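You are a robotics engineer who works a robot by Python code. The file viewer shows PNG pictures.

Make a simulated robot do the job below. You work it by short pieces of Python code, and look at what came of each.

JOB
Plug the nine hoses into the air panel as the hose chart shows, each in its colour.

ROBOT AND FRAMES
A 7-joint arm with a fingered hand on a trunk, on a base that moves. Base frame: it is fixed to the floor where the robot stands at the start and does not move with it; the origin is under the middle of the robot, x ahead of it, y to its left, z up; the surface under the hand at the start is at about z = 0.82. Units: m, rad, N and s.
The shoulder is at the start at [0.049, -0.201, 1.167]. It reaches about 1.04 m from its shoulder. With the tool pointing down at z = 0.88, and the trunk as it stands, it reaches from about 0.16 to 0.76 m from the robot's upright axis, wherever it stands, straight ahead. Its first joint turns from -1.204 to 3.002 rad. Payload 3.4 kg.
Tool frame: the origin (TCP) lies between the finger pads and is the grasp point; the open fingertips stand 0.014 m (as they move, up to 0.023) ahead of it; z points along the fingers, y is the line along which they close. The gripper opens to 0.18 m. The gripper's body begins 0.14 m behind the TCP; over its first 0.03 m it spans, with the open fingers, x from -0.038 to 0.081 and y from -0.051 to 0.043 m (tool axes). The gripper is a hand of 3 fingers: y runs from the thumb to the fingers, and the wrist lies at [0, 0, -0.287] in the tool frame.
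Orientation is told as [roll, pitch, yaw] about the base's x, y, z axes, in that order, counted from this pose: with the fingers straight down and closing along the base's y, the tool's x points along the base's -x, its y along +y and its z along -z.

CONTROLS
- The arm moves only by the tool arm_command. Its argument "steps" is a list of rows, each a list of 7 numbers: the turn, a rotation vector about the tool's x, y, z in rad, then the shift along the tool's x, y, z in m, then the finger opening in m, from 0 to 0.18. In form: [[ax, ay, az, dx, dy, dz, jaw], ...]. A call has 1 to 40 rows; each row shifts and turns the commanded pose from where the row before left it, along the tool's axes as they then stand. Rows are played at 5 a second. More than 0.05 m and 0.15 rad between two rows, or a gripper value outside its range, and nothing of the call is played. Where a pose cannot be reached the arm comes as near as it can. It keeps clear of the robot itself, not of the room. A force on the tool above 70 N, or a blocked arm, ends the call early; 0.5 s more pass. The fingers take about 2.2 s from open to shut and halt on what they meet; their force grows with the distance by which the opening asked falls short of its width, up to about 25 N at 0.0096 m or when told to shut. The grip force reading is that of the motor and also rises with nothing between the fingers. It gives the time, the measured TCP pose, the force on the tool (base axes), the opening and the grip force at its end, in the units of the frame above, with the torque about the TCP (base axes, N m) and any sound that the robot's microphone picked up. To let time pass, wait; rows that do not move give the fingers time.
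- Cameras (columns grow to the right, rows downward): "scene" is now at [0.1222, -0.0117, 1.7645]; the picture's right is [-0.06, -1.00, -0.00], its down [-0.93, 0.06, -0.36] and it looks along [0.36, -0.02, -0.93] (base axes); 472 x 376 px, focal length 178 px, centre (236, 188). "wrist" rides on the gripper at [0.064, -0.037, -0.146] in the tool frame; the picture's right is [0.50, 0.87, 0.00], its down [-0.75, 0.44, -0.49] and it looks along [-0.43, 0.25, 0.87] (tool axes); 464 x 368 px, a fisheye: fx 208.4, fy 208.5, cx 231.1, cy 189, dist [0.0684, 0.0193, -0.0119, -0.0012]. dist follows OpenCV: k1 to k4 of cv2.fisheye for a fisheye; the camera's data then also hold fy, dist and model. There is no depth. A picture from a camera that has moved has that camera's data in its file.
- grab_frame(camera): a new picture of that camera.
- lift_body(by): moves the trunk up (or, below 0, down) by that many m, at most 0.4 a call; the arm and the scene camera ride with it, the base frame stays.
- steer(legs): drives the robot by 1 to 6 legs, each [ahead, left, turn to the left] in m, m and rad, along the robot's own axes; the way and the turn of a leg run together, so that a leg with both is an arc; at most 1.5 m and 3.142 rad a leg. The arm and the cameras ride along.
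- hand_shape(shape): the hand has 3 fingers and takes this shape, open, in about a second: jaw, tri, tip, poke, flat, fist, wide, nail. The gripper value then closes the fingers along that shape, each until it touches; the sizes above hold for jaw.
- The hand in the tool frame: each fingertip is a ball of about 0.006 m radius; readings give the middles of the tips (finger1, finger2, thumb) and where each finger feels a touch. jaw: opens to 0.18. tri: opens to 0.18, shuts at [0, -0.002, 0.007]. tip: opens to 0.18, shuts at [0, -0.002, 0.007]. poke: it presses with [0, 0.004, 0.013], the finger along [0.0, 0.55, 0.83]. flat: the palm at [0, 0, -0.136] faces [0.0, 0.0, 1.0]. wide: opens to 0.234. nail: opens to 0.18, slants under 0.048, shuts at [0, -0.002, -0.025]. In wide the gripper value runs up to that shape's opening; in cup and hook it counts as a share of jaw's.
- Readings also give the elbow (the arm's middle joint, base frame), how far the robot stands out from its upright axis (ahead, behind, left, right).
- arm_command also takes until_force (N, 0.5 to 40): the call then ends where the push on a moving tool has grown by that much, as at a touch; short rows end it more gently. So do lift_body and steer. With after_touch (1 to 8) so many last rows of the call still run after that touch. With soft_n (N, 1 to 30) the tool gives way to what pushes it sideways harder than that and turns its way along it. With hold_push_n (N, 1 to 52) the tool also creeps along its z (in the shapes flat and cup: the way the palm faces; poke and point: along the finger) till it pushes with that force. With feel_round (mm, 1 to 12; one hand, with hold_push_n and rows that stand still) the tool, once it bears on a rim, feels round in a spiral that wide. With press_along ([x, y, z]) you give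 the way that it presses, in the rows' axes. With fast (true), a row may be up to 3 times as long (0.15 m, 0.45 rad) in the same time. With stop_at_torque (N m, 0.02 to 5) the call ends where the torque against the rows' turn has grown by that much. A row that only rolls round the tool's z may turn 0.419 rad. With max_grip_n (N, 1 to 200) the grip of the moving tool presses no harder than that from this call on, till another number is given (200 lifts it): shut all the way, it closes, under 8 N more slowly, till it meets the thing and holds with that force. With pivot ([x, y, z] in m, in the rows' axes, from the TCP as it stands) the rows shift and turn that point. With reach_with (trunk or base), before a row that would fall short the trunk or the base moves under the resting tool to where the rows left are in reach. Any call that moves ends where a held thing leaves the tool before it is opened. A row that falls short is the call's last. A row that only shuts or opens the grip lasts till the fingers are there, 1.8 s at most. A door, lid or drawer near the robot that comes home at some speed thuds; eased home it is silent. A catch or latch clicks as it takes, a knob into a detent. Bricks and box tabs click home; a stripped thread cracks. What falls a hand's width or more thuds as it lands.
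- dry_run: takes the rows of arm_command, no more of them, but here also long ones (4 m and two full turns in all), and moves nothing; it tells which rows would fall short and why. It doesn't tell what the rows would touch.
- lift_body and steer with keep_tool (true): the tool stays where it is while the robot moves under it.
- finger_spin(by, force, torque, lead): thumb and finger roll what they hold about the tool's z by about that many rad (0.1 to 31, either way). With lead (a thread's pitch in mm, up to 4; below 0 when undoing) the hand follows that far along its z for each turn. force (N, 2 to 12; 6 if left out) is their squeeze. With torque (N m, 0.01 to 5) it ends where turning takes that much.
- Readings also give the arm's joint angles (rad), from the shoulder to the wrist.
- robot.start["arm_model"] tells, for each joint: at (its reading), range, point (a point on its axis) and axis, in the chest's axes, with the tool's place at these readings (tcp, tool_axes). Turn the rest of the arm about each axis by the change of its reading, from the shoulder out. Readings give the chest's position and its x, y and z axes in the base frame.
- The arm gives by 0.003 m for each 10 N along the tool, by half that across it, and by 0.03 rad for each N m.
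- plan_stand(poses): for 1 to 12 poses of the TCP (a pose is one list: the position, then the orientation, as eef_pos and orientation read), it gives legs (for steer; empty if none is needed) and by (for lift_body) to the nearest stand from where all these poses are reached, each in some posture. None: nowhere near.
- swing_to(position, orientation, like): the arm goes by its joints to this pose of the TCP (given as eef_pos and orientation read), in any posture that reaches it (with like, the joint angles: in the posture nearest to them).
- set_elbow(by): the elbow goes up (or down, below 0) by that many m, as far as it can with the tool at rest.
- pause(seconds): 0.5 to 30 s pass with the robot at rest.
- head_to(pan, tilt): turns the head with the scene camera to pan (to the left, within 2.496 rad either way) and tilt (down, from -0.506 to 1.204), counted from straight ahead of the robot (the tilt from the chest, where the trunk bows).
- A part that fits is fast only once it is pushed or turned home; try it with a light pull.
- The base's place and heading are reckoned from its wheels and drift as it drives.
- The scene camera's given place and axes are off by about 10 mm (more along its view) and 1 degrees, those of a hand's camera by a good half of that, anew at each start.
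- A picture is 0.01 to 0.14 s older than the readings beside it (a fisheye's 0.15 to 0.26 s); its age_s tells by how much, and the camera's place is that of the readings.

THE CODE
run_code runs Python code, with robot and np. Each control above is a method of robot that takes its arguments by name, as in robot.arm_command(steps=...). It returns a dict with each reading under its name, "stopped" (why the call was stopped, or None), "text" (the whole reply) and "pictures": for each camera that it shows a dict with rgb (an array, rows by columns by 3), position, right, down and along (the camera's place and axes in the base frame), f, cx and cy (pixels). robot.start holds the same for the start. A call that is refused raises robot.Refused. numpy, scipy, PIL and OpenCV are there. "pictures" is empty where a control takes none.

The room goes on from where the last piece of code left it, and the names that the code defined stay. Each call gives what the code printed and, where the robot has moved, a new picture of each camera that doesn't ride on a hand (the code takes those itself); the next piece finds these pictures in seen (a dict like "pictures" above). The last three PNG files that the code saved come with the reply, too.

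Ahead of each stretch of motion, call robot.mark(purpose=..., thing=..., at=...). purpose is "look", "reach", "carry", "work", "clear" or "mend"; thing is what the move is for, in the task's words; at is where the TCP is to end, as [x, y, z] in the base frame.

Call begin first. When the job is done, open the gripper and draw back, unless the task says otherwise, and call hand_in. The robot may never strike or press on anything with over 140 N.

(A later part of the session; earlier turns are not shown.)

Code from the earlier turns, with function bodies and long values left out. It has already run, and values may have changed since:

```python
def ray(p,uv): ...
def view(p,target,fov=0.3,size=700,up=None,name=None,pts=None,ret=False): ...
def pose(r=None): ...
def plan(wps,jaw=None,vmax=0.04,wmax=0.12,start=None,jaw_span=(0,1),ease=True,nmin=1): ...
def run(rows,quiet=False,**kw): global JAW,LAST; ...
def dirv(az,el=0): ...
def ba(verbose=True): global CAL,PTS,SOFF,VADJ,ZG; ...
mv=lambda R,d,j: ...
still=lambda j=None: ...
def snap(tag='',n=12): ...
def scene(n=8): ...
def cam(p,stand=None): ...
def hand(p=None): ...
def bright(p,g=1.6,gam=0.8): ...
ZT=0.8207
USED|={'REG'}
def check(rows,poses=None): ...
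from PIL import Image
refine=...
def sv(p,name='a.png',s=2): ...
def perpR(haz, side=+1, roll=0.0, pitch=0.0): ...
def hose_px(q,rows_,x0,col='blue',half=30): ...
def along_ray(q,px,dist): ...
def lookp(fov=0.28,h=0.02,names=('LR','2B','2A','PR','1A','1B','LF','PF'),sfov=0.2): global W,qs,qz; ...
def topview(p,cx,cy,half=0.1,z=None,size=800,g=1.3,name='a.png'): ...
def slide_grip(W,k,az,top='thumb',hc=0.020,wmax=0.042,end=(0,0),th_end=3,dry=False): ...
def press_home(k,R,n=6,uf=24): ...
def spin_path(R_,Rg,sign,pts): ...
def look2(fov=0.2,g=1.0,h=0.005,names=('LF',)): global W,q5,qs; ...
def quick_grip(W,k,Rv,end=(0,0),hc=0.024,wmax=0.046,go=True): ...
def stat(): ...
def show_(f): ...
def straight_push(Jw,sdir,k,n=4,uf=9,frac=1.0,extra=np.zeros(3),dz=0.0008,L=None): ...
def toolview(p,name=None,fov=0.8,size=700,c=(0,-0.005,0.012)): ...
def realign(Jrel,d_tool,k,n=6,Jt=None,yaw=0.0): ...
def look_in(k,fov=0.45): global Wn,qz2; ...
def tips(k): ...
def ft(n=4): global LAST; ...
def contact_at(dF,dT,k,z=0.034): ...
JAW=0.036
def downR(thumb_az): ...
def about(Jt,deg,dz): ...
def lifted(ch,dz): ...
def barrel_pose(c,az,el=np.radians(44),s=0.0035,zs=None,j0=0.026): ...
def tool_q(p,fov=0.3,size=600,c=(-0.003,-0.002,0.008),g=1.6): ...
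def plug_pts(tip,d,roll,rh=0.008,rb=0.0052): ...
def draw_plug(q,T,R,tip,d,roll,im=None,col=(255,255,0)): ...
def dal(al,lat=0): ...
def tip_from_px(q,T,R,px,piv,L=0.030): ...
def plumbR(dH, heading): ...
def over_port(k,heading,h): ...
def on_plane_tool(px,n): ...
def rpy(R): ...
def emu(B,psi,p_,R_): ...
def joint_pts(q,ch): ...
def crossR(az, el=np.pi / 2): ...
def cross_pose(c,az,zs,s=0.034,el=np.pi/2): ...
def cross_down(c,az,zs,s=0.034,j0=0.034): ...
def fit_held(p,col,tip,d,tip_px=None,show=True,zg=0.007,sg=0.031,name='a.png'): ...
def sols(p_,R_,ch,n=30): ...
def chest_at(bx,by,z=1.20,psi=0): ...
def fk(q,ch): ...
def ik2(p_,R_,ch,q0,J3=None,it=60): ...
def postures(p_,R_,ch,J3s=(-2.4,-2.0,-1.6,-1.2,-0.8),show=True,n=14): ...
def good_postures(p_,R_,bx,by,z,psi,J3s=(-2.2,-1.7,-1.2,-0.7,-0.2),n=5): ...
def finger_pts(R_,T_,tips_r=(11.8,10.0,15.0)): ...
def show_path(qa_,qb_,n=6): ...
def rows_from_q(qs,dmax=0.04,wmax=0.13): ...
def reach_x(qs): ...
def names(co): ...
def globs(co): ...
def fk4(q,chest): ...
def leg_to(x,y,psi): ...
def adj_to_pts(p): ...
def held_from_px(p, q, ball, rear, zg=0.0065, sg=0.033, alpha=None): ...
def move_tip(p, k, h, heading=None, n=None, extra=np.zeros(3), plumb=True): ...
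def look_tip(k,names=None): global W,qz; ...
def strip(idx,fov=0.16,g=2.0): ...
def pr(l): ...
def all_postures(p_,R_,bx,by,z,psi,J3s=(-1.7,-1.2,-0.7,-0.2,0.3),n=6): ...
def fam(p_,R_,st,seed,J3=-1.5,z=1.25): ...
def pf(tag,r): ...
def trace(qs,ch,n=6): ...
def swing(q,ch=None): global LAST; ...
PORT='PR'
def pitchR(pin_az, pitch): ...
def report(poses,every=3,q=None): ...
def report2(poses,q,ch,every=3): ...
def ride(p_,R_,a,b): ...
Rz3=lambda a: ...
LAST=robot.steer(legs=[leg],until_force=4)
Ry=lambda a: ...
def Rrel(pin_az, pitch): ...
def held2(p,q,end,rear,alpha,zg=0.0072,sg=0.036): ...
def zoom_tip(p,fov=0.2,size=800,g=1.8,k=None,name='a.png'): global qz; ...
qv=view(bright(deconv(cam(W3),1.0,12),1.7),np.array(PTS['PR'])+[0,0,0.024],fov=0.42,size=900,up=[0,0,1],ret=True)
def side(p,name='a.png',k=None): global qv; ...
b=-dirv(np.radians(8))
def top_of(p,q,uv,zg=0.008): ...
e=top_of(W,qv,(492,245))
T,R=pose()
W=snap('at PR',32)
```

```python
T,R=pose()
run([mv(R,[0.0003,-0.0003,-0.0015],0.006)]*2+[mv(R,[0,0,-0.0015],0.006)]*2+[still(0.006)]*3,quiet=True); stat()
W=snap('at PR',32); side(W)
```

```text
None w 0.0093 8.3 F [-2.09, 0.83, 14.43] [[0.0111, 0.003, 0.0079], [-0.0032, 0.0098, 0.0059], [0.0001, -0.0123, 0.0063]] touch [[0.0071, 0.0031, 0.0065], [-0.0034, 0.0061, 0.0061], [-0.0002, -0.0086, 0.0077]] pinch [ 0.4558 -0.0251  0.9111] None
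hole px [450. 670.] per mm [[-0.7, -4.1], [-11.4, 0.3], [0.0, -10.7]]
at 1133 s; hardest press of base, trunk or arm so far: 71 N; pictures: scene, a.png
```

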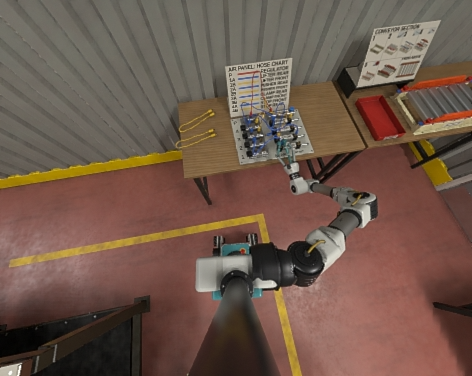

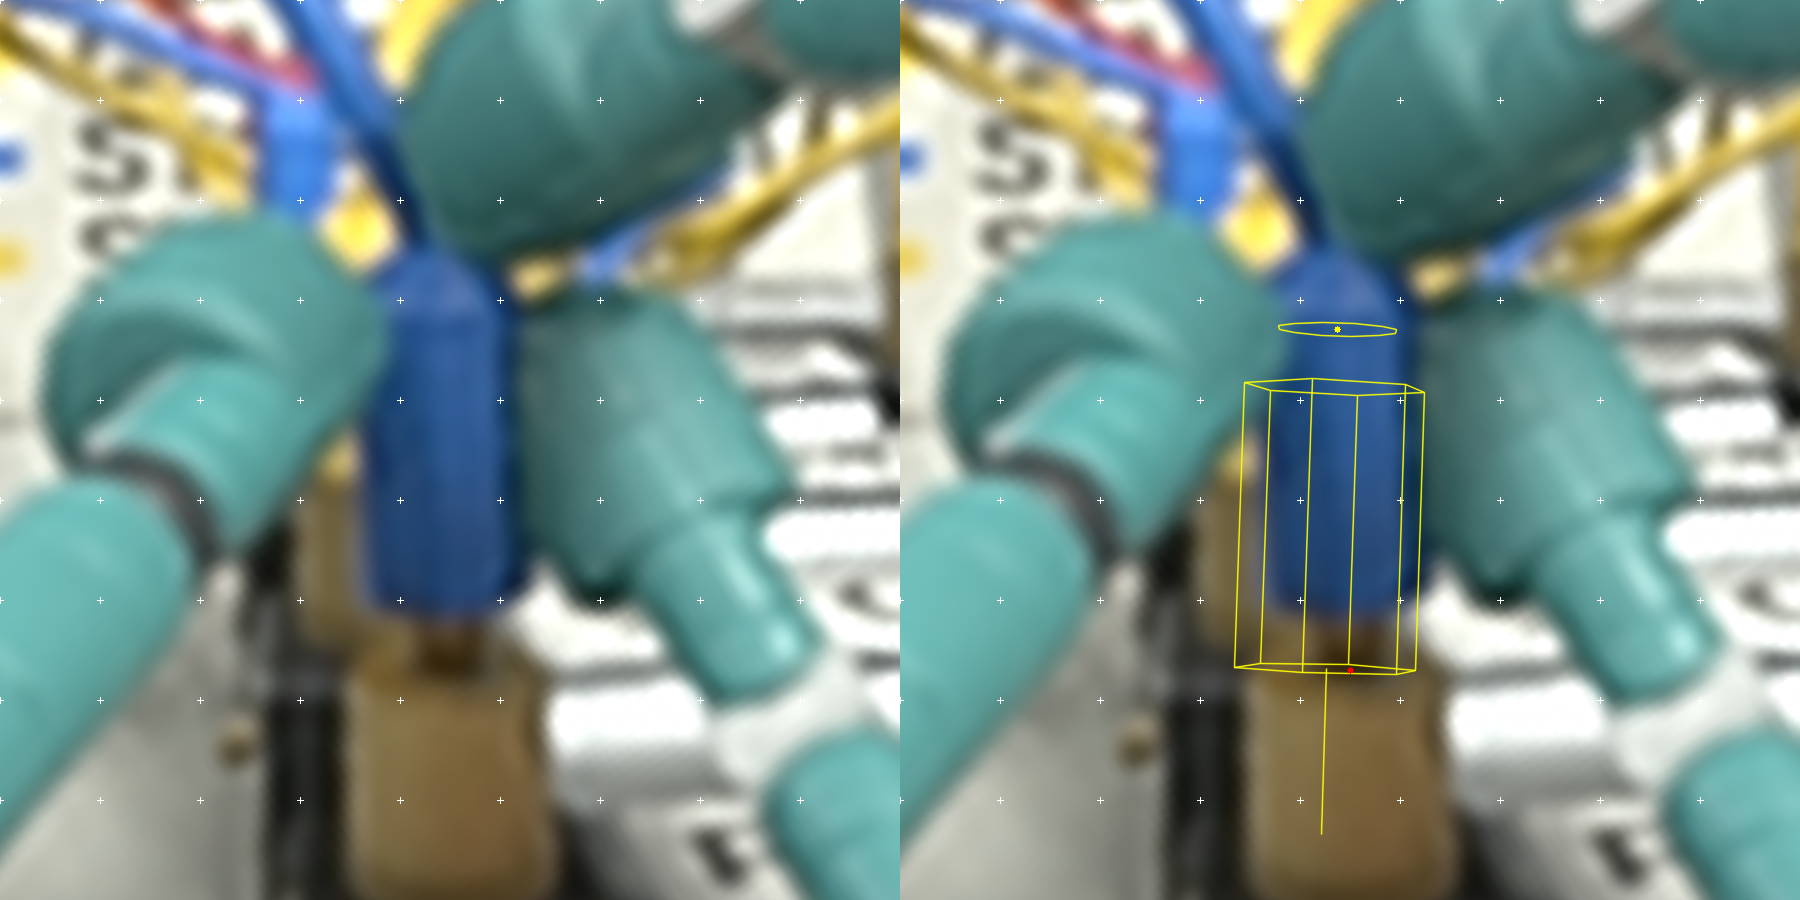

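```python
T,R=pose()
run([mv(R,[-0.001,0.0003,0],0.006)]*2+[still(0.006)]*3,quiet=True); stat()
W=snap('at PR',32); side(W)
```

```text
None w 0.0091 8.4 F [-0.82, 0.53, 14.24] [[0.0111, 0.003, 0.0079], [-0.0032, 0.0098, 0.0059], [-0.0003, -0.0113, 0.0077]] touch [[0.0081, 0.0035, 0.0064], [-0.0031, 0.0056, 0.006], [-0.0002, -0.009, 0.0089]] pinch [ 0.4552 -0.0225  0.9109] None
hole px [450. 669.] per mm [[-0.8, -4.0], [-11.3, 0.3], [0.0, -10.7]]
at 1134 s; hardest press of base, trunk or arm so far: 71 N; pictures: scene, a.png
```

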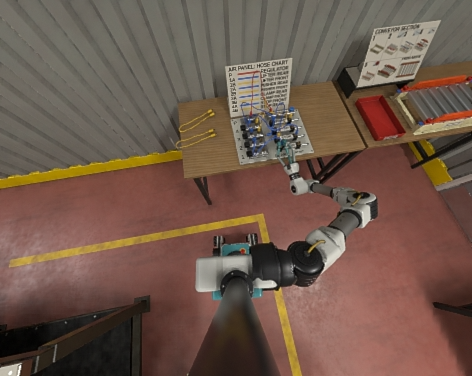

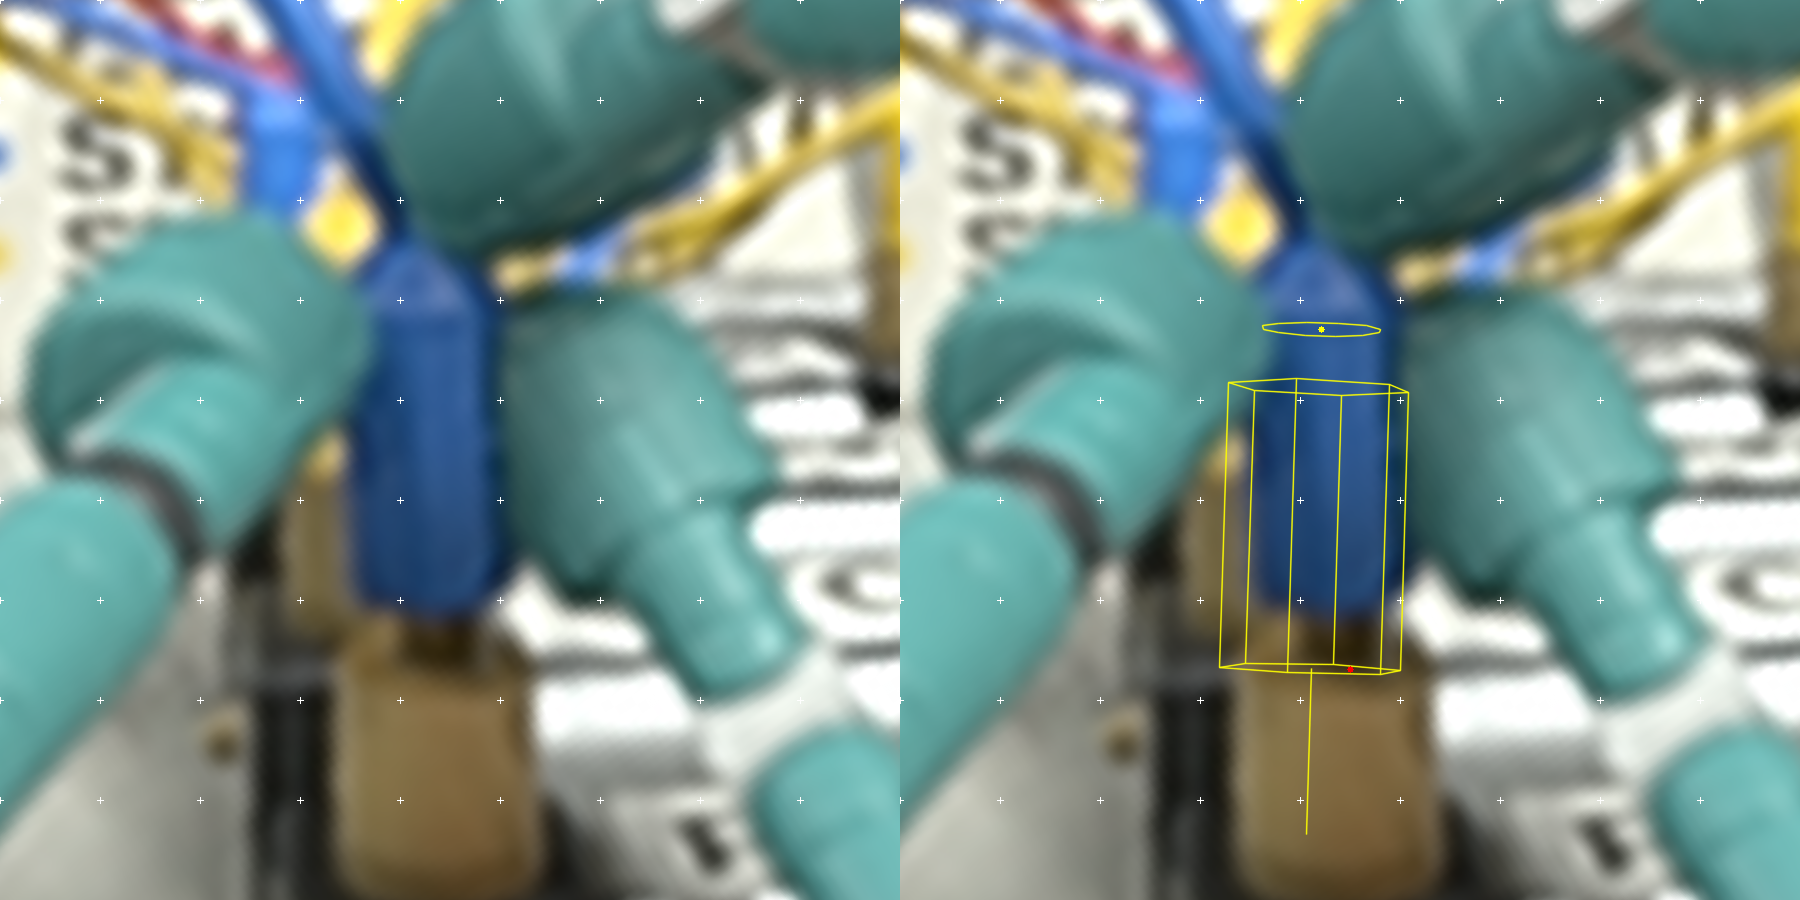

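```python
print(LAST['wrist_torque'])
T,R=pose()
run([mv(R,[0,-0.0012,0],0.006)]*2+[still(0.006)]*3,quiet=True); stat(); print(LAST['wrist_torque'])
W=snap('at PR',32); side(W)
```

```text
[0.08, -0.07, -0.01]
None w 0.0091 8.6 F [-0.31, 1.66, 12.0] [[0.0111, 0.003, 0.0079], [-0.0031, 0.0082, 0.0059], [-0.0003, -0.0113, 0.0077]] touch [[0.0069, 0.003, 0.0059], [-0.0027, 0.006, 0.0062], [0.0009, -0.0096, 0.0086]] pinch [ 0.4536 -0.0254  0.9094] None
[0.09, -0.12, 0.0]
hole px [450. 670.] per mm [[-0.7, -3.9], [-11.3, 0.2], [0.0, -10.7]]
at 1135 s; hardest press of base, trunk or arm so far: 71 N; pictures: scene, a.png
```

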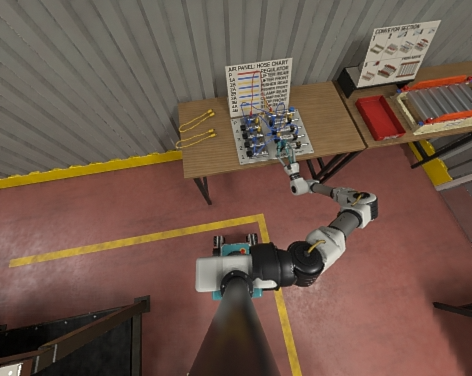

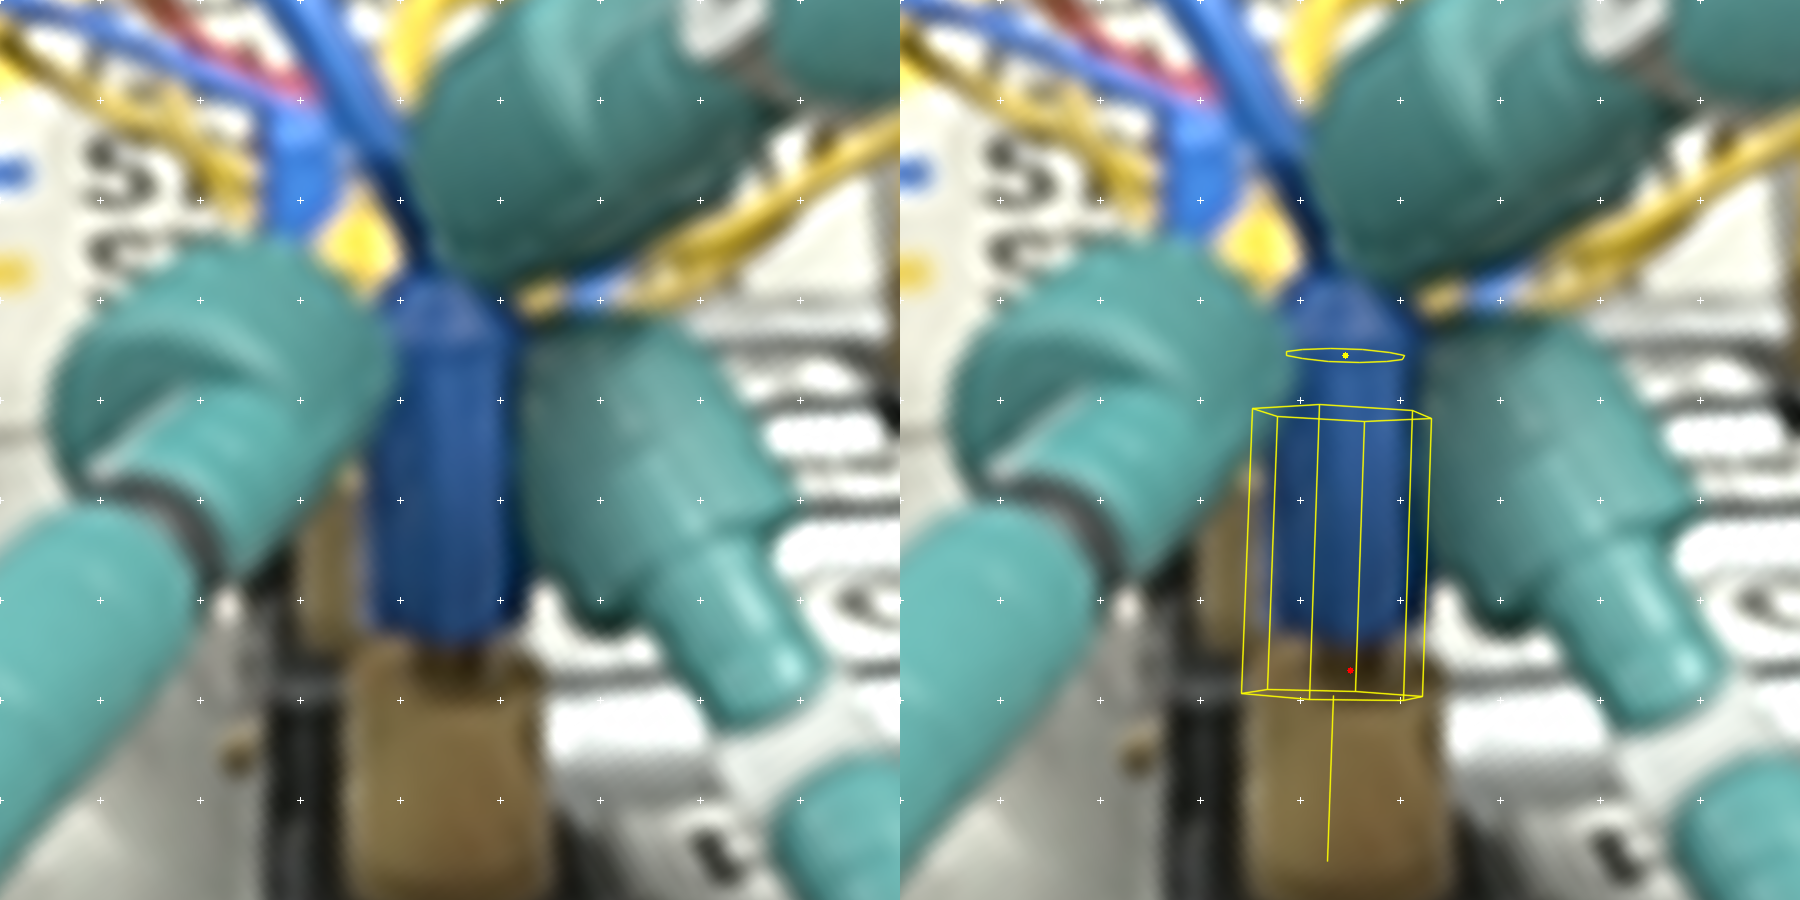

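```python
T,R=pose()
run([mv(R,[0,-0.0004,-0.0015],0.006)]*2+[mv(R,[0,0,-0.0015],0.006)]*2+[still(0.006)]*3,quiet=True); stat(); print(LAST['wrist_torque'])
W=snap('at PR',32); side(W)
```

```text
None w 0.0098 10.0 F [-1.89, 2.31, 13.52] [[0.0111, 0.003, 0.0079], [-0.0028, 0.0095, 0.0058], [-0.0003, -0.0133, 0.0085]] touch [[0.0071, 0.0028, 0.0063], [-0.0014, 0.0045, 0.0063], [-0.0009, -0.0087, 0.0078]] pinch [ 0.4535 -0.0261  0.9041] snap
[0.15, -0.1, 0.0]
hole px [450. 672.] per mm [[-0.6, -3.7], [-11.4, 0.2], [0.0, -10.8]]
at 1137 s; hardest press of base, trunk or arm so far: 71 N; pictures: scene, a.png
```

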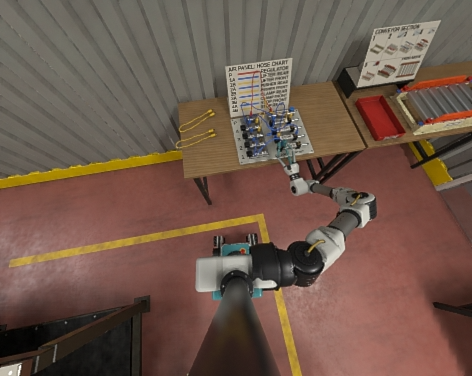

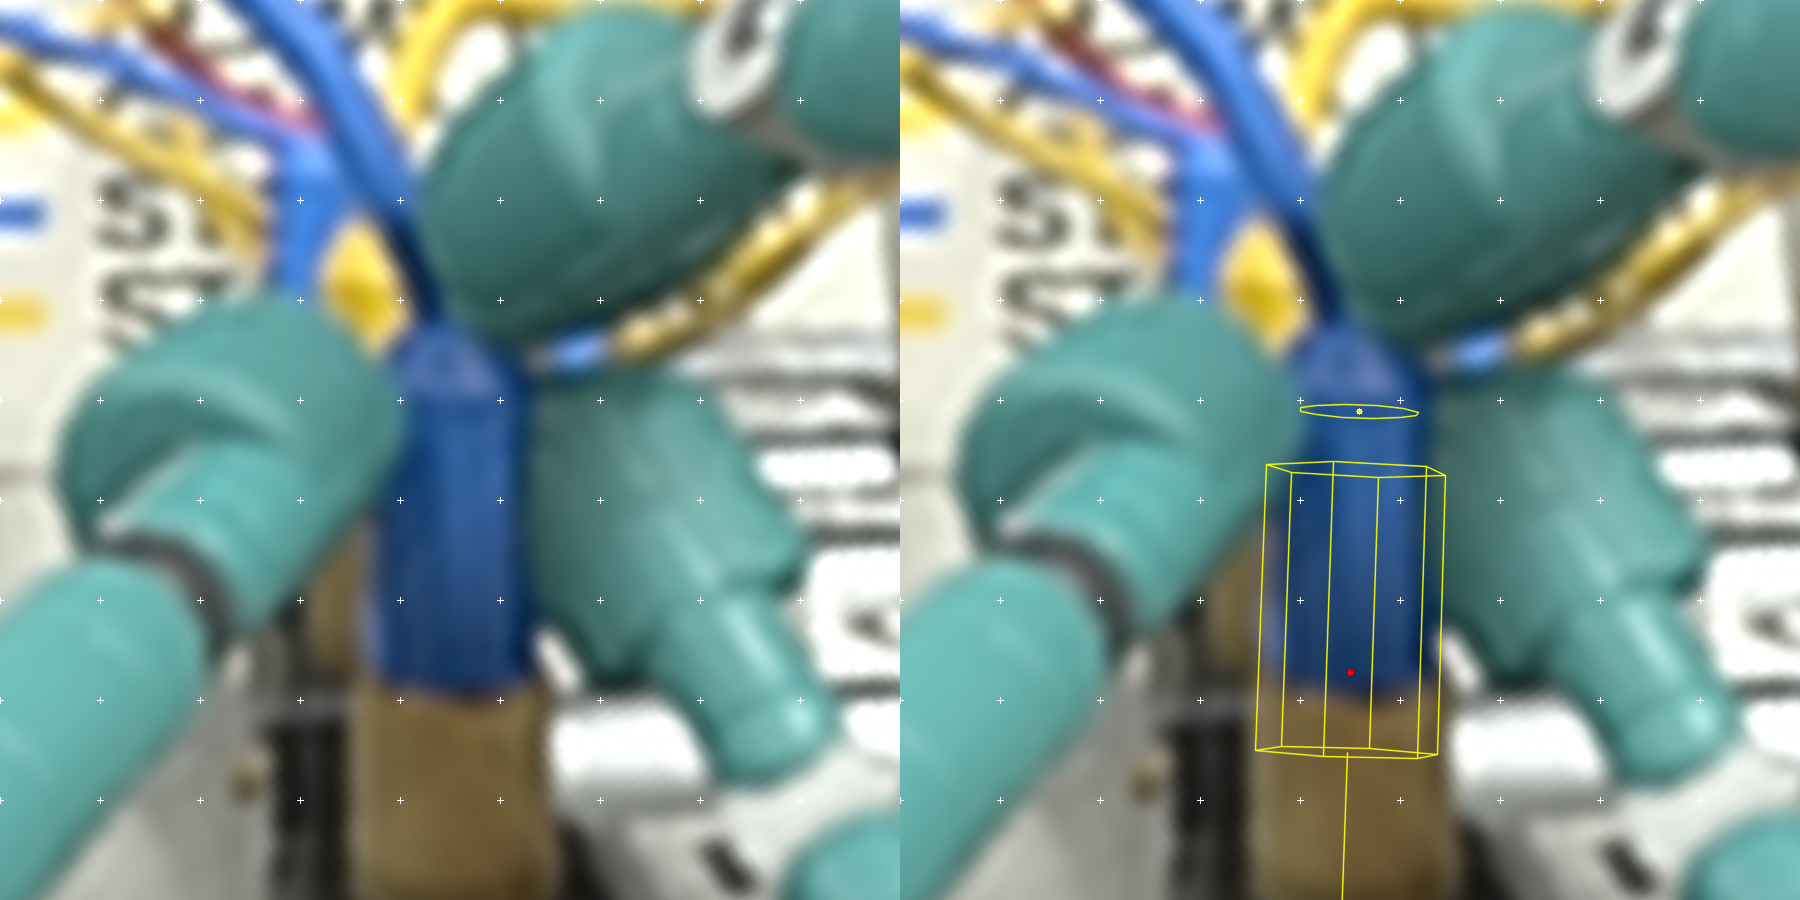

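```python
USED.add('PR')
def let_go2(thing,back=0.07,up=0.04,j=0.03,side_=(0,0,0)):
    global JAW,W
    T,R=pose(); b=-R[:,2]*[1,1,0]; b/=np.linalg.norm(b); fz=max(0,(LAST.get('mean force') or LAST['contact_force'])[2])*0.0006
    r1=[mv(R,[0,0,fz*0.7],0.018),mv(R,[0,0,fz*0.3+0.002],0.024),mv(R,b*0.005+[0,0,0.003],j)]; JAW=j; T1=T+[0,0,0.006]+b*0.005
    a=T1+b*back+[0,0,up]+np.array(side_)
    rows,_=plan([(T1+b*back*0.5+[0,0,up*0.35],R),(a,R)],start=(T1,R),vmax=0.02)
    if not check(r1+rows): return
    robot.mark(purpose='clear',thing=thing,at=[float(v) for v in a]); run(r1+rows+[still()]*2,quiet=True); stat()
    W=snap('released',12); refine(W)
let_go2('blue hose plug in PUSHER REAR',back=0.09,up=0.05)
Image.fromarray(np.asarray(bright(cam(W),1.3)['rgb']).astype(np.uint8)).resize((1392,1104),Image.BICUBIC).save('a.png')
S=scene(16); view(cam(S),[0.52,0.05,0.92],fov=0.6,size=900,name='b.png')
```

```text
11 every row is in reach
None w 0.0311 0.0 F [-0.45, 0.15, 0.2] [[0.0185, 0.0114, 0.0069], [-0.0192, 0.0108, 0.0068], [-0.0002, -0.0216, 0.0069]] touch None pinch [ 0.3612 -0.0437  0.9621] None
no ports
at 1139 s; hardest press of base, trunk or arm so far: 71 N; pictures: scene, a.png, b.png
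```

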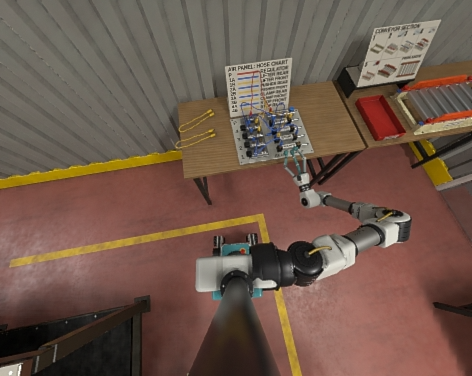

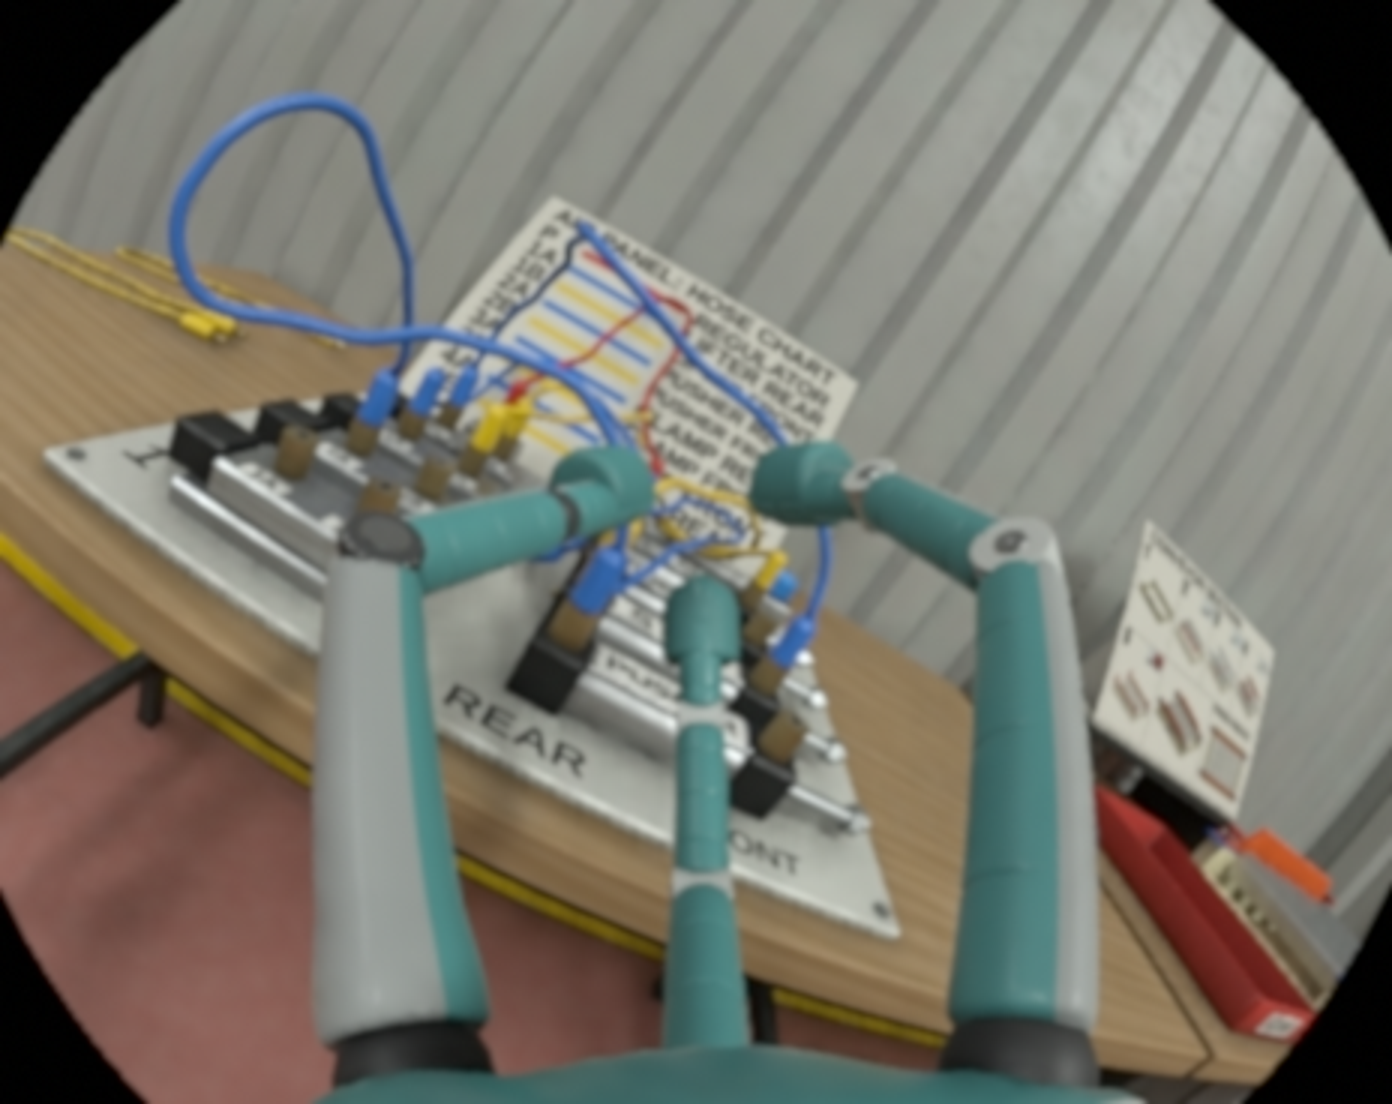

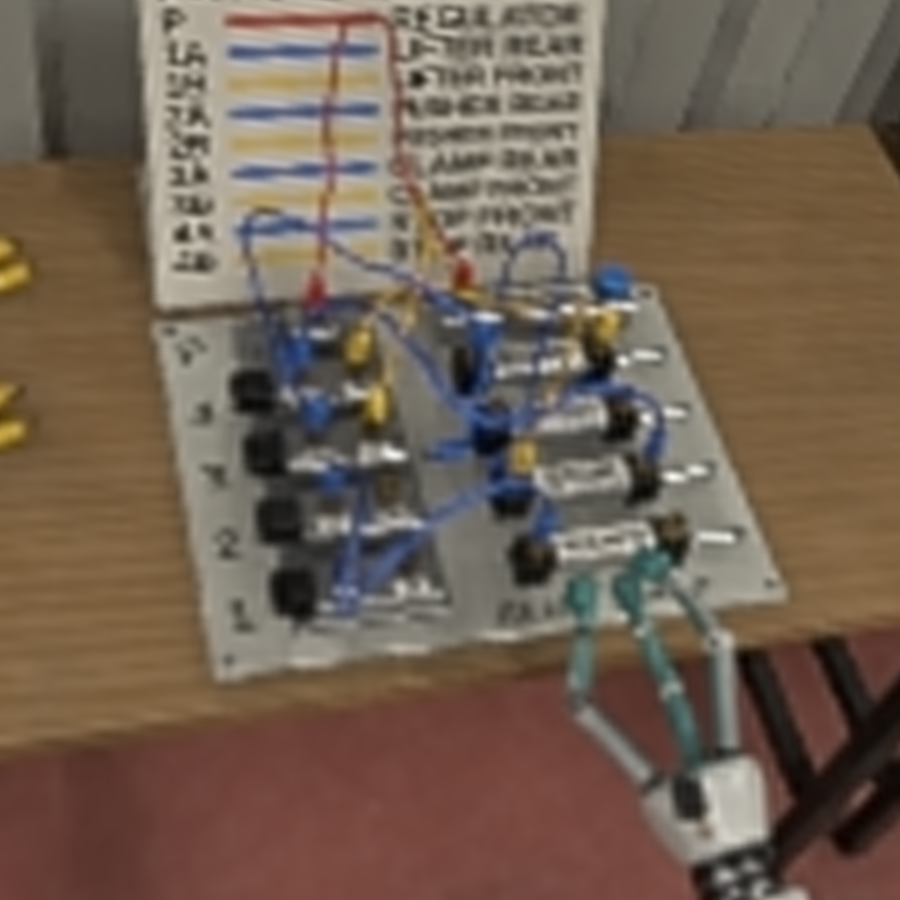

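```python
def dense(P,n=25):
    P=np.array(P,float); return np.vstack([np.linspace(a,b,n,endpoint=False) for a,b in zip(P[:-1],P[1:])]+[P[-1:]])
def match(qa_,Pa,qb_,Pb):
    oa=np.array(qa_['position']); ob=np.array(qb_['position']); Db=dense(Pb); RB=np.array([ray(qb_,u) for u in Db]); out=[]
    for u in Pa:
        ra=ray(qa_,np.array(u,float)); res=[]
        for i,rb in enumerate(RB):
            t=np.linalg.lstsq(np.c_[ra,-rb],ob-oa,rcond=None)[0]; X=oa+ra*t[0]; res.append((np.linalg.norm(X-ob-rb*t[1]),X))
        d=np.array([r[0] for r in res]); loc=[i for i in range(len(d)) if d[i]<0.015 and d[i]<=d[max(0,i-6):i+7].min()]
        print(np.round(u),[(res[i][1].round(3).tolist(),round(d[i],3)) for i in loc])
qS=view(cam(S),[0.52,0.05,0.92],fov=0.6,size=900,ret=True)
Pw=[(620,450),(570,375),(440,335),(330,330),(250,318),(185,270),(185,190),(240,125),(300,103),(365,130),(390,200),(408,260),(405,340)]
match(cam(W),[((np.array(u)+0.5)/3-0.5) for u in Pw],qS,[(545,515),(525,492),(470,500),(410,550),(370,590),(345,610),(338,595),(350,545),(357,495),(335,480)])
print({k:np.round(v,4).tolist() for k,v in PTS.items()})
```

```text
[206. 150.] [([0.43, -0.005, 0.959], np.float64(0.004))]
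[190. 125.] [([0.439, 0.029, 0.973], np.float64(0.0))]
[146. 111.] [([0.422, 0.08, 0.962], np.float64(0.001))]
[110. 110.] [([0.401, 0.113, 0.946], np.float64(0.001)), ([0.443, 0.141, 0.935], np.float64(0.0))]
[ 83. 106.] [([0.382, 0.136, 0.939], np.float64(0.001)), ([0.402, 0.153, 0.933], np.float64(0.001))]
[61. 90.] [([0.363, 0.157, 0.948], np.float64(0.0)), ([0.366, 0.16, 0.947], np.float64(0.0))]
[61. 63.] [([0.35, 0.158, 0.974], np.float64(0.0)), ([0.359, 0.167, 0.973], np.float64(0.0))]
[80. 41.] [([0.35, 0.145, 1.001], np.float64(0.0)), ([0.367, 0.164, 1.001], np.float64(0.0))]
[100.  34.] [([0.356, 0.132, 1.015], np.float64(0.0)), ([0.384, 0.16, 1.017], np.float64(0.0))]
[121.  43.] [([0.371, 0.115, 1.017], np.float64(0.001)), ([0.414, 0.15, 1.02], np.float64(0.005))]
[130.  66.] [([0.387, 0.104, 1.0], np.float64(0.0)), ([0.436, 0.138, 0.999], np.float64(0.014))]
[136.  86.] [([0.401, 0.095, 0.984], np.float64(0.001))]
[135. 113.] [([0.417, 0.09, 0.954], np.float64(0.001))]
{'1A': [0.4432, 0.1346, 0.8815], '1B': [0.4467, 0.0849, 0.8815], '2A': [0.5106, 0.1393, 0.8815], '2B': [0.5142, 0.0895, 0.8815], '3A': [0.5783, 0.144, 0.8815], '3B': [0.5818, 0.0941, 0.8815], '4A': [0.6463, 0.1487, 0.8815], '4B': [0.6496, 0.0989, 0.8815], 'CF': [0.6655, -0.1297, 0.8822], 'CR': [0.6571, -0.0103, 0.8822], 'LF': [0.5978, -0.1344, 0.8822], 'LR': [0.5894, -0.0152, 0.8822], 'P': [0.7126, 0.1284, 0.8817], 'PF': [0.4625, -0.1438, 0.8822], 'PR': [0.4542, -0.024, 0.8822], 'REG': [0.7257, -0.0075, 0.8819], 'SF': [0.5303, -0.1387, 0.8822], 'SR': [0.5219, -0.0196, 0.8822], 'r1': [0.4319, 0.3459, 0.8272], 'r2': [0.3951, 0.3298, 0.8272], 's2': [0.4973, 0.2202, 0.8269], 's3': [0.5654, 0.2249, 0.8269], 's4': [0.6336, 0.229, 0.8269], 'sFL': [0.7316, 0.2524, 0.8269], 'sFR': [0.7649, -0.209, 0.8269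], 'sNL': [0.3918, 0.229, 0.8269], 'ya': [0.6198, 0.3956, 0.8272], 'yb': [0.5879, 0.3203, 0.8272], 'yc': [0.5502, 0.3067, 0.8272], 'yd': [0.6578, 0.4069, 0.8272]}
at 1139 s; hardest press of base, trunk or arm so far: 71 N; pictures: none, as the robot has not moved
```

```python
tipH=np.array([-0.0355,-0.015,0.0075]); a_=np.radians(-160); dH=np.array([np.cos(a_),np.sin(a_),0.0])
cY=np.array([0.627,0.392]); azY=np.radians(-73)
Pp,Rp=cross_pose(cY,azY,ZT,s=0.031)
Pe,Re=over_port('2B',np.radians(28),0.006)
def carry2B(Pp,Rp):
    return [(Pp+[0,0,0.04],Rp),([0.53,0.37,0.94],pitchR(-90,15)),([0.38,0.29,0.94],pitchR(-100,40)),([0.30,0.16,0.93],pitchR(-120,65)),([0.32,0.03,0.925],pitchR(-140,84)),(Pe-dirv(np.radians(28))*0.13,Re),(Pe,Re)]
for st in [(-0.08,0.40,-0.05),(-0.1,0.33,0.0),(-0.08,0.45,-0.15)]:
    r=fam(Pp,Rp,st,[1.4,0.3,-1.6,1.2,-1.6,1.37,-1.2],J3=-1.7); pf(str(st),r)
    rows,poses=plan(carry2B(Pp,Rp),start=(Pp,Rp),vmax=0.03,wmax=0.1)
    report2(poses,r[0],chest_at(st[0],st[1],1.25,st[2]),4)
```

```text
(-0.08, 0.4, -0.05) [1.45, -0.05, -1.7, 0.39, -1.51, 1.38, -3.0] e0.0154 el [0.32, 0.23, 1.19] fe [0.67, 0.29, 1.12] w [0.63, 0.4, 1.07]
0 tcp [0.63, 0.4, 0.85] q [1.46, -0.04, -1.68, 0.41, -1.53, 1.4, -3.0] e0.012 el [0.32, 0.23, 1.19] fe [0.67, 0.29, 1.13] w [0.63, 0.4, 1.08]
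4 tcp [0.58, 0.38, 0.93] q [1.53, 0.3, -1.57, 0.99, -1.48, 1.41, -2.85] e0.000 el [0.31, 0.1, 1.22] fe [0.64, 0.25, 1.2] w [0.58, 0.35, 1.16]
8 tcp [0.47, 0.35, 0.94] q [1.4, 0.73, -1.45, 1.57, -1.43, 1.23, -2.7] e0.000 el [0.23, -0.05, 1.19] fe [0.53, 0.15, 1.17] w [0.46, 0.25, 1.15]
12 tcp [0.37, 0.28, 0.94] q [1.05, 1.17, -1.25, 1.93, -1.28, 0.94, -2.82] e0.000 el [0.08, -0.15, 1.17] fe [0.39, 0.02, 1.1] w [0.34, 0.13, 1.11]
16 tcp [0.31, 0.2, 0.93] q [0.78, 1.64, -1.5, 2.17, -0.38, 0.43, -3.0] e0.254 el [-0.07, -0.18, 1.25] fe [0.15, -0.06, 0.99] w [0.22, 0.02, 1.05]
20 tcp [0.3, 0.09, 0.93] q [2.73, 2.57, -2.53, 1.86, -1.28, 1.35, -3.0] e0.099 el [-0.18, -0.02, 0.96] fe [0.14, -0.18, 0.95] w [0.18, -0.1, 1.03]
24 tcp [0.35, 0.03, 0.93] q [2.76, 2.57, -2.52, 1.76, -1.18, 1.11, -3.0] e0.144 el [-0.17, -0.02, 0.95] fe [0.14, -0.2, 0.93] w [0.19, -0.13, 1.02]
28 tcp [0.46, 0.05, 0.93] q [2.97, 2.57, -2.57, 1.71, -1.26, 0.91, -3.0] e0.196 el [-0.11, -0.02, 0.94] fe [0.2, -0.21, 0.96] w [0.25, -0.14, 1.05]
31 tcp [0.51, 0.08, 0.93] q [2.97, 2.57, -2.57, 1.72, -1.31, 0.8, -3.0] e0.264 el [-0.11, -0.02, 0.94] fe [0.2, -0.2, 0.96] w [0.25, -0.14, 1.06]
   (-0.1, 0.33, 0.0) [1.41, -0.35, -1.7, 0.03, -1.47, 1.4, -3.0] e0.1181 el [0.27, 0.3, 1.18] fe [0.63, 0.36, 1.12] w [0.58, 0.46, 1.07]
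0 tcp [0.63, 0.4, 0.85] q [1.43, -0.35, -1.71, 0.03, -1.46, 1.41, -3.0] e0.108 el [0.27, 0.3, 1.18] fe [0.63, 0.36, 1.13] w [0.58, 0.46, 1.07]
4 tcp [0.58, 0.38, 0.93] q [1.55, 0.18, -1.61, 0.82, -1.45, 1.4, -2.84] e0.000 el [0.31, 0.1, 1.23] fe [0.64, 0.25, 1.2] w [0.58, 0.35, 1.16]
8 tcp [0.47, 0.35, 0.94] q [1.43, 0.62, -1.48, 1.5, -1.45, 1.2, -2.61] e0.000 el [0.26, -0.07, 1.2] fe [0.54, 0.16, 1.17] w [0.46, 0.25, 1.15]
12 tcp [0.37, 0.28, 0.94] q [1.14, 1.07, -1.32, 1.93, -1.39, 0.89, -2.62] e0.000 el [0.12, -0.19, 1.16] fe [0.41, 0.03, 1.11] w [0.34, 0.13, 1.11]
16 tcp [0.31, 0.2, 0.93] q [0.09, 1.53, -0.76, 2.2, -0.69, 0.3, -3.0] e0.145 el [-0.04, -0.25, 1.21] fe [0.18, -0.08, 0.99] w [0.22, 0.02, 1.05]
20 tcp [0.3, 0.09, 0.93] q [2.66, 2.57, -2.57, 1.99, -1.31, 1.15, -3.0] e0.100 el [-0.2, -0.09, 0.97] fe [0.14, -0.2, 0.96] w [0.17, -0.11, 1.04]
24 tcp [0.35, 0.03, 0.93] q [2.69, 2.57, -2.57, 1.91, -1.2, 0.93, -3.0] e0.144 el [-0.19, -0.09, 0.96] fe [0.15, -0.22, 0.94] w [0.19, -0.15, 1.03]
28 tcp [0.46, 0.05, 0.93] q [2.93, 2.57, -2.57, 1.85, -1.31, 0.74, -3.0] e0.234 el [-0.12, -0.09, 0.94] fe [0.21, -0.23, 0.99] w [0.24, -0.16, 1.08]
31 tcp [0.51, 0.08, 0.93] q [2.97, 2.57, -2.57, 1.87, -1.38, 0.64, -3.0] e0.333 el [-0.11, -0.09, 0.94] fe [0.22, -0.23, 1.0] w [0.25, -0.16, 1.1]
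   (-0.08, 0.45, -0.15) [1.44, -0.13, -1.7, 0.27, -1.51, 1.39, -3.0] e0.0558 el [0.3, 0.28, 1.19] fe [0.66, 0.29, 1.12] w [0.63, 0.4, 1.07]
0 tcp [0.63, 0.4, 0.85] q [1.45, -0.11, -1.68, 0.3, -1.53, 1.4, -3.0] e0.051 el [0.3, 0.27, 1.19] fe [0.66, 0.29, 1.13] w [0.63, 0.4, 1.08]
4 tcp [0.58, 0.38, 0.93] q [1.53, 0.25, -1.56, 0.92, -1.48, 1.44, -2.96] e0.000 el [0.29, 0.13, 1.22] fe [0.63, 0.24, 1.2] w [0.58, 0.35, 1.16]
8 tcp [0.47, 0.35, 0.94] q [1.39, 0.69, -1.42, 1.5, -1.41, 1.28, -2.83] e0.000 el [0.2, -0.01, 1.19] fe [0.52, 0.14, 1.17] w [0.46, 0.25, 1.15]
12 tcp [0.37, 0.28, 0.94] q [1.02, 1.11, -1.18, 1.83, -1.24, 1.05, -2.96] e0.000 el [0.04, -0.1, 1.15] fe [0.38, 0.02, 1.09] w [0.34, 0.13, 1.11]
16 tcp [0.31, 0.2, 0.93] q [-0.15, 0.75, 0.23, 1.9, -1.39, 1.39, -3.0] e0.039 el [-0.14, -0.01, 0.97] fe [0.22, -0.09, 0.99] w [0.22, 0.02, 1.05]
20 tcp [0.3, 0.09, 0.93] q [-0.05, 0.3, 0.73, 1.67, -1.53, 1.76, -3.0] e0.092 el [-0.11, 0.12, 0.89] fe [0.13, -0.16, 0.9] w [0.16, -0.08, 0.99]
24 tcp [0.35, 0.03, 0.93] q [0.06, 0.14, 0.9, 1.53, -1.55, 1.65, -3.0] e0.121 el [-0.06, 0.17, 0.87] fe [0.11, -0.15, 0.83] w [0.16, -0.1, 0.94]
28 tcp [0.46, 0.05, 0.93] q [0.15, 0.11, 0.7, 1.46, -1.57, 1.35, -3.0] e0.133 el [-0.02, 0.18, 0.88] fe [0.21, -0.09, 0.82] w [0.26, -0.06, 0.93]
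31 tcp [0.51, 0.08, 0.93] q [0.17, 0.11, 0.56, 1.44, -1.57, 1.21, -3.0] e0.133 el [-0.01, 0.18, 0.88] fe [0.26, -0.05, 0.82] w [0.3, -0.02, 0.93]
at 1139 s; hardest press of base, trunk or arm so far: 71 N; pictures: none, as the robot has not moved
```

```python
for st in [(-0.06,0.42,-0.05),(-0.04,0.50,-0.15),(-0.05,0.34,0.1)]:
    r=fam(Pp,Rp,st,[1.4,0.3,-1.6,1.4,1.3,-1.5,0.8],J3=-1.6); pf(str(st),r)
    rows,poses=plan(carry2B(Pp,Rp),start=(Pp,Rp),vmax=0.03,wmax=0.1)
    report2(poses,r[0],chest_at(st[0],st[1],1.25,st[2]),3)
```

```text
(-0.06, 0.42, -0.05) [1.41, 0.14, -1.6, 1.09, 1.43, -1.43, 0.61] e0.0000 el [0.34, 0.18, 1.18] fe [0.54, 0.46, 1.12] w [0.63, 0.4, 1.07]
0 tcp [0.63, 0.4, 0.85] q [1.42, 0.15, -1.59, 1.1, 1.44, -1.45, 0.61] e0.000 el [0.34, 0.18, 1.18] fe [0.54, 0.46, 1.13] w [0.63, 0.4, 1.08]
3 tcp [0.6, 0.39, 0.91] q [1.49, 0.33, -1.52, 1.38, 1.52, -1.47, 0.68] e0.000 el [0.33, 0.11, 1.21] fe [0.51, 0.42, 1.21] w [0.6, 0.36, 1.14]
6 tcp [0.52, 0.37, 0.94] q [1.46, 0.61, -1.46, 1.79, 1.59, -1.37, 0.77] e0.000 el [0.28, 0.01, 1.21] fe [0.42, 0.34, 1.23] w [0.52, 0.3, 1.16]
9 tcp [0.44, 0.33, 0.94] q [1.33, 0.94, -1.38, 2.14, 1.59, -1.16, 0.84] e0.000 el [0.19, -0.08, 1.19] fe [0.33, 0.24, 1.21] w [0.43, 0.22, 1.14]
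12 tcp [0.37, 0.28, 0.94] q [1.14, 1.3, -1.3, 2.35, 1.69, -0.87, 0.7] e0.000 el [0.06, -0.15, 1.2] fe [0.25, 0.16, 1.19] w [0.34, 0.13, 1.11]
15 tcp [0.32, 0.22, 0.93] q [0.96, 1.66, -1.33, 2.42, 2.08, -0.49, 0.23] e0.000 el [-0.06, -0.16, 1.26] fe [0.19, 0.08, 1.18] w [0.25, 0.05, 1.07]
18 tcp [0.3, 0.15, 0.93] q [1.31, 1.81, -1.79, 2.2, 2.85, -0.57, -0.58] e0.000 el [-0.12, -0.15, 1.26] fe [0.2, -0.06, 1.14] w [0.19, -0.04, 1.02]
21 tcp [0.31, 0.06, 0.93] q [2.02, 2.08, -2.36, 2.01, 2.75, -0.78, -0.55] e0.000 el [-0.2, -0.12, 1.16] fe [0.15, -0.14, 1.09] w [0.15, -0.11, 0.98]
24 tcp [0.35, 0.03, 0.93] q [2.38, 2.39, -2.5, 1.98, 2.5, -0.77, -0.37] e0.000 el [-0.23, -0.05, 1.04] fe [0.12, -0.13, 1.05] w [0.16, -0.1, 0.94]
27 tcp [0.44, 0.03, 0.93] q [2.66, 2.5, -2.57, 1.98, 2.2, -0.65, -0.17] e0.081 el [-0.17, -0.02, 0.98] fe [0.16, -0.11, 1.06] w [0.23, -0.11, 0.95]
30 tcp [0.5, 0.08, 0.93] q [2.86, 2.57, -2.57, 2.04, 1.81, -0.65, 0.09] e0.215 el [-0.12, 0.0, 0.95] fe [0.19, -0.07, 1.1] w [0.27, -0.11, 1.01]
31 tcp [0.51, 0.08, 0.93] q [2.88, 2.57, -2.57, 2.05, 1.77, -0.63, 0.12] e0.237 el [-0.12, 0.0, 0.94] fe [0.19, -0.07, 1.1] w [0.27, -0.11, 1.02]
   (-0.04, 0.5, -0.15) [1.41, 0.21, -1.6, 1.19, 1.42, -1.43, 0.55] e0.0000 el [0.32, 0.2, 1.18] fe [0.55, 0.47, 1.12] w [0.63, 0.4, 1.07]
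0 tcp [0.63, 0.4, 0.85] q [1.42, 0.21, -1.59, 1.2, 1.43, -1.45, 0.55] e0.000 el [0.32, 0.2, 1.18] fe [0.55, 0.47, 1.13] w [0.63, 0.4, 1.08]
3 tcp [0.6, 0.39, 0.91] q [1.49, 0.38, -1.52, 1.44, 1.53, -1.47, 0.59] e0.000 el [0.31, 0.14, 1.21] fe [0.51, 0.42, 1.21] w [0.6, 0.36, 1.14]
6 tcp [0.52, 0.37, 0.94] q [1.47, 0.66, -1.46, 1.81, 1.63, -1.38, 0.64] e0.000 el [0.25, 0.04, 1.21] fe [0.43, 0.35, 1.23] w [0.52, 0.3, 1.16]
9 tcp [0.44, 0.33, 0.94] q [1.34, 0.99, -1.37, 2.1, 1.69, -1.19, 0.64] e0.000 el [0.14, -0.03, 1.2] fe [0.34, 0.26, 1.22] w [0.43, 0.22, 1.14]
12 tcp [0.37, 0.28, 0.94] q [1.16, 1.33, -1.28, 2.25, 1.89, -0.96, 0.43] e0.000 el [0.02, -0.08, 1.21] fe [0.27, 0.17, 1.21] w [0.34, 0.13, 1.11]
15 tcp [0.32, 0.22, 0.93] q [1.0, 1.64, -1.29, 2.24, 2.34, -0.72, -0.06] e0.000 el [-0.09, -0.08, 1.26] fe [0.22, 0.07, 1.19] w [0.25, 0.05, 1.07]
18 tcp [0.3, 0.15, 0.93] q [1.21, 1.74, -1.66, 1.99, 2.86, -0.8, -0.62] e0.011 el [-0.13, -0.07, 1.26] fe [0.21, -0.06, 1.14] w [0.19, -0.04, 1.02]
21 tcp [0.31, 0.06, 0.93] q [2.14, 1.94, -2.45, 1.76, 2.82, -0.98, -0.6] e0.000 el [-0.18, -0.05, 1.17] fe [0.15, -0.15, 1.09] w [0.15, -0.11, 0.98]
24 tcp [0.35, 0.03, 0.93] q [2.57, 2.32, -2.54, 1.76, 2.49, -0.99, -0.34] e0.000 el [-0.2, 0.03, 1.03] fe [0.12, -0.13, 1.05] w [0.16, -0.1, 0.94]
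27 tcp [0.44, 0.03, 0.93] q [2.89, 2.55, -2.57, 1.78, 2.1, -0.95, -0.11] e0.042 el [-0.14, 0.08, 0.95] fe [0.16, -0.09, 1.04] w [0.22, -0.09, 0.94]
30 tcp [0.5, 0.08, 0.93] q [2.97, 2.57, -2.57, 1.83, 1.9, -0.88, 0.01] e0.159 el [-0.11, 0.08, 0.94] fe [0.18, -0.07, 1.07] w [0.25, -0.1, 0.97]
31 tcp [0.51, 0.08, 0.93] q [2.97, 2.57, -2.57, 1.85, 1.88, -0.86, 0.02] e0.177 el [-0.11, 0.08, 0.94] fe [0.18, -0.07, 1.07] w [0.25, -0.1, 0.98]
   (-0.05, 0.34, 0.1) [1.41, 0.22, -1.6, 1.18, 1.42, -1.43, 0.78] e0.0001 el [0.38, 0.13, 1.18] fe [0.53, 0.45, 1.12] w [0.63, 0.4, 1.07]
0 tcp [0.63, 0.4, 0.85] q [1.42, 0.22, -1.59, 1.2, 1.43, -1.45, 0.79] e0.000 el [0.38, 0.13, 1.18] fe [0.53, 0.45, 1.13] w [0.63, 0.4, 1.08]
3 tcp [0.6, 0.39, 0.91] q [1.49, 0.39, -1.53, 1.47, 1.51, -1.45, 0.86] e0.000 el [0.37, 0.07, 1.21] fe [0.5, 0.4, 1.2] w [0.6, 0.36, 1.14]
6 tcp [0.52, 0.37, 0.94] q [1.46, 0.66, -1.47, 1.89, 1.54, -1.34, 0.97] e0.000 el [0.34, -0.03, 1.21] fe [0.42, 0.32, 1.22] w [0.52, 0.3, 1.16]
9 tcp [0.44, 0.33, 0.94] q [1.32, 0.98, -1.41, 2.26, 1.45, -1.11, 1.09] e0.000 el [0.26, -0.13, 1.19] fe [0.32, 0.22, 1.2] w [0.43, 0.22, 1.14]
12 tcp [0.37, 0.28, 0.94] q [1.1, 1.35, -1.37, 2.51, 1.37, -0.77, 1.06] e0.002 el [0.14, -0.21, 1.2] fe [0.23, 0.13, 1.17] w [0.34, 0.13, 1.11]
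15 tcp [0.32, 0.22, 0.93] q [0.8, 1.76, -1.45, 2.51, 1.3, -0.2, 0.88] e0.126 el [0.01, -0.24, 1.29] fe [0.17, 0.03, 1.11] w [0.27, -0.0, 1.05]
18 tcp [0.3, 0.15, 0.93] q [0.2, 1.91, -1.35, 2.51, 1.06, 0.53, 0.92] e0.006 el [0.03, -0.22, 1.35] fe [0.08, -0.01, 1.07] w [0.19, -0.04, 1.02]
21 tcp [0.31, 0.06, 0.93] q [0.15, 1.87, -1.51, 2.32, 1.03, 0.95, 0.93] e0.000 el [0.03, -0.23, 1.34] fe [0.04, -0.07, 1.02] w [0.15, -0.11, 0.98]
24 tcp [0.35, 0.03, 0.93] q [0.16, 1.74, -1.51, 2.26, 1.24, 1.14, 0.82] e0.000 el [0.04, -0.23, 1.29] fe [0.06, -0.05, 0.98] w [0.16, -0.1, 0.94]
27 tcp [0.44, 0.03, 0.93] q [0.24, 1.62, -1.35, 2.22, 1.46, 1.02, 0.74] e0.000 el [0.05, -0.24, 1.24] fe [0.14, -0.02, 0.98] w [0.23, -0.08, 0.93]
30 tcp [0.5, 0.08, 0.93] q [0.32, 1.49, -1.22, 2.19, 1.63, 0.83, 0.62] e0.000 el [0.06, -0.23, 1.2] fe [0.21, 0.02, 0.99] w [0.3, -0.03, 0.93]
31 tcp [0.51, 0.08, 0.93] q [0.32, 1.47, -1.2, 2.19, 1.66, 0.81, 0.6] e0.000 el [0.07, -0.23, 1.19] fe [0.21, 0.03, 0.99] w [0.3, -0.02, 0.93]
at 1139 s; hardest press of base, trunk or arm so far: 71 N; pictures: none, as the robot has not moved
```

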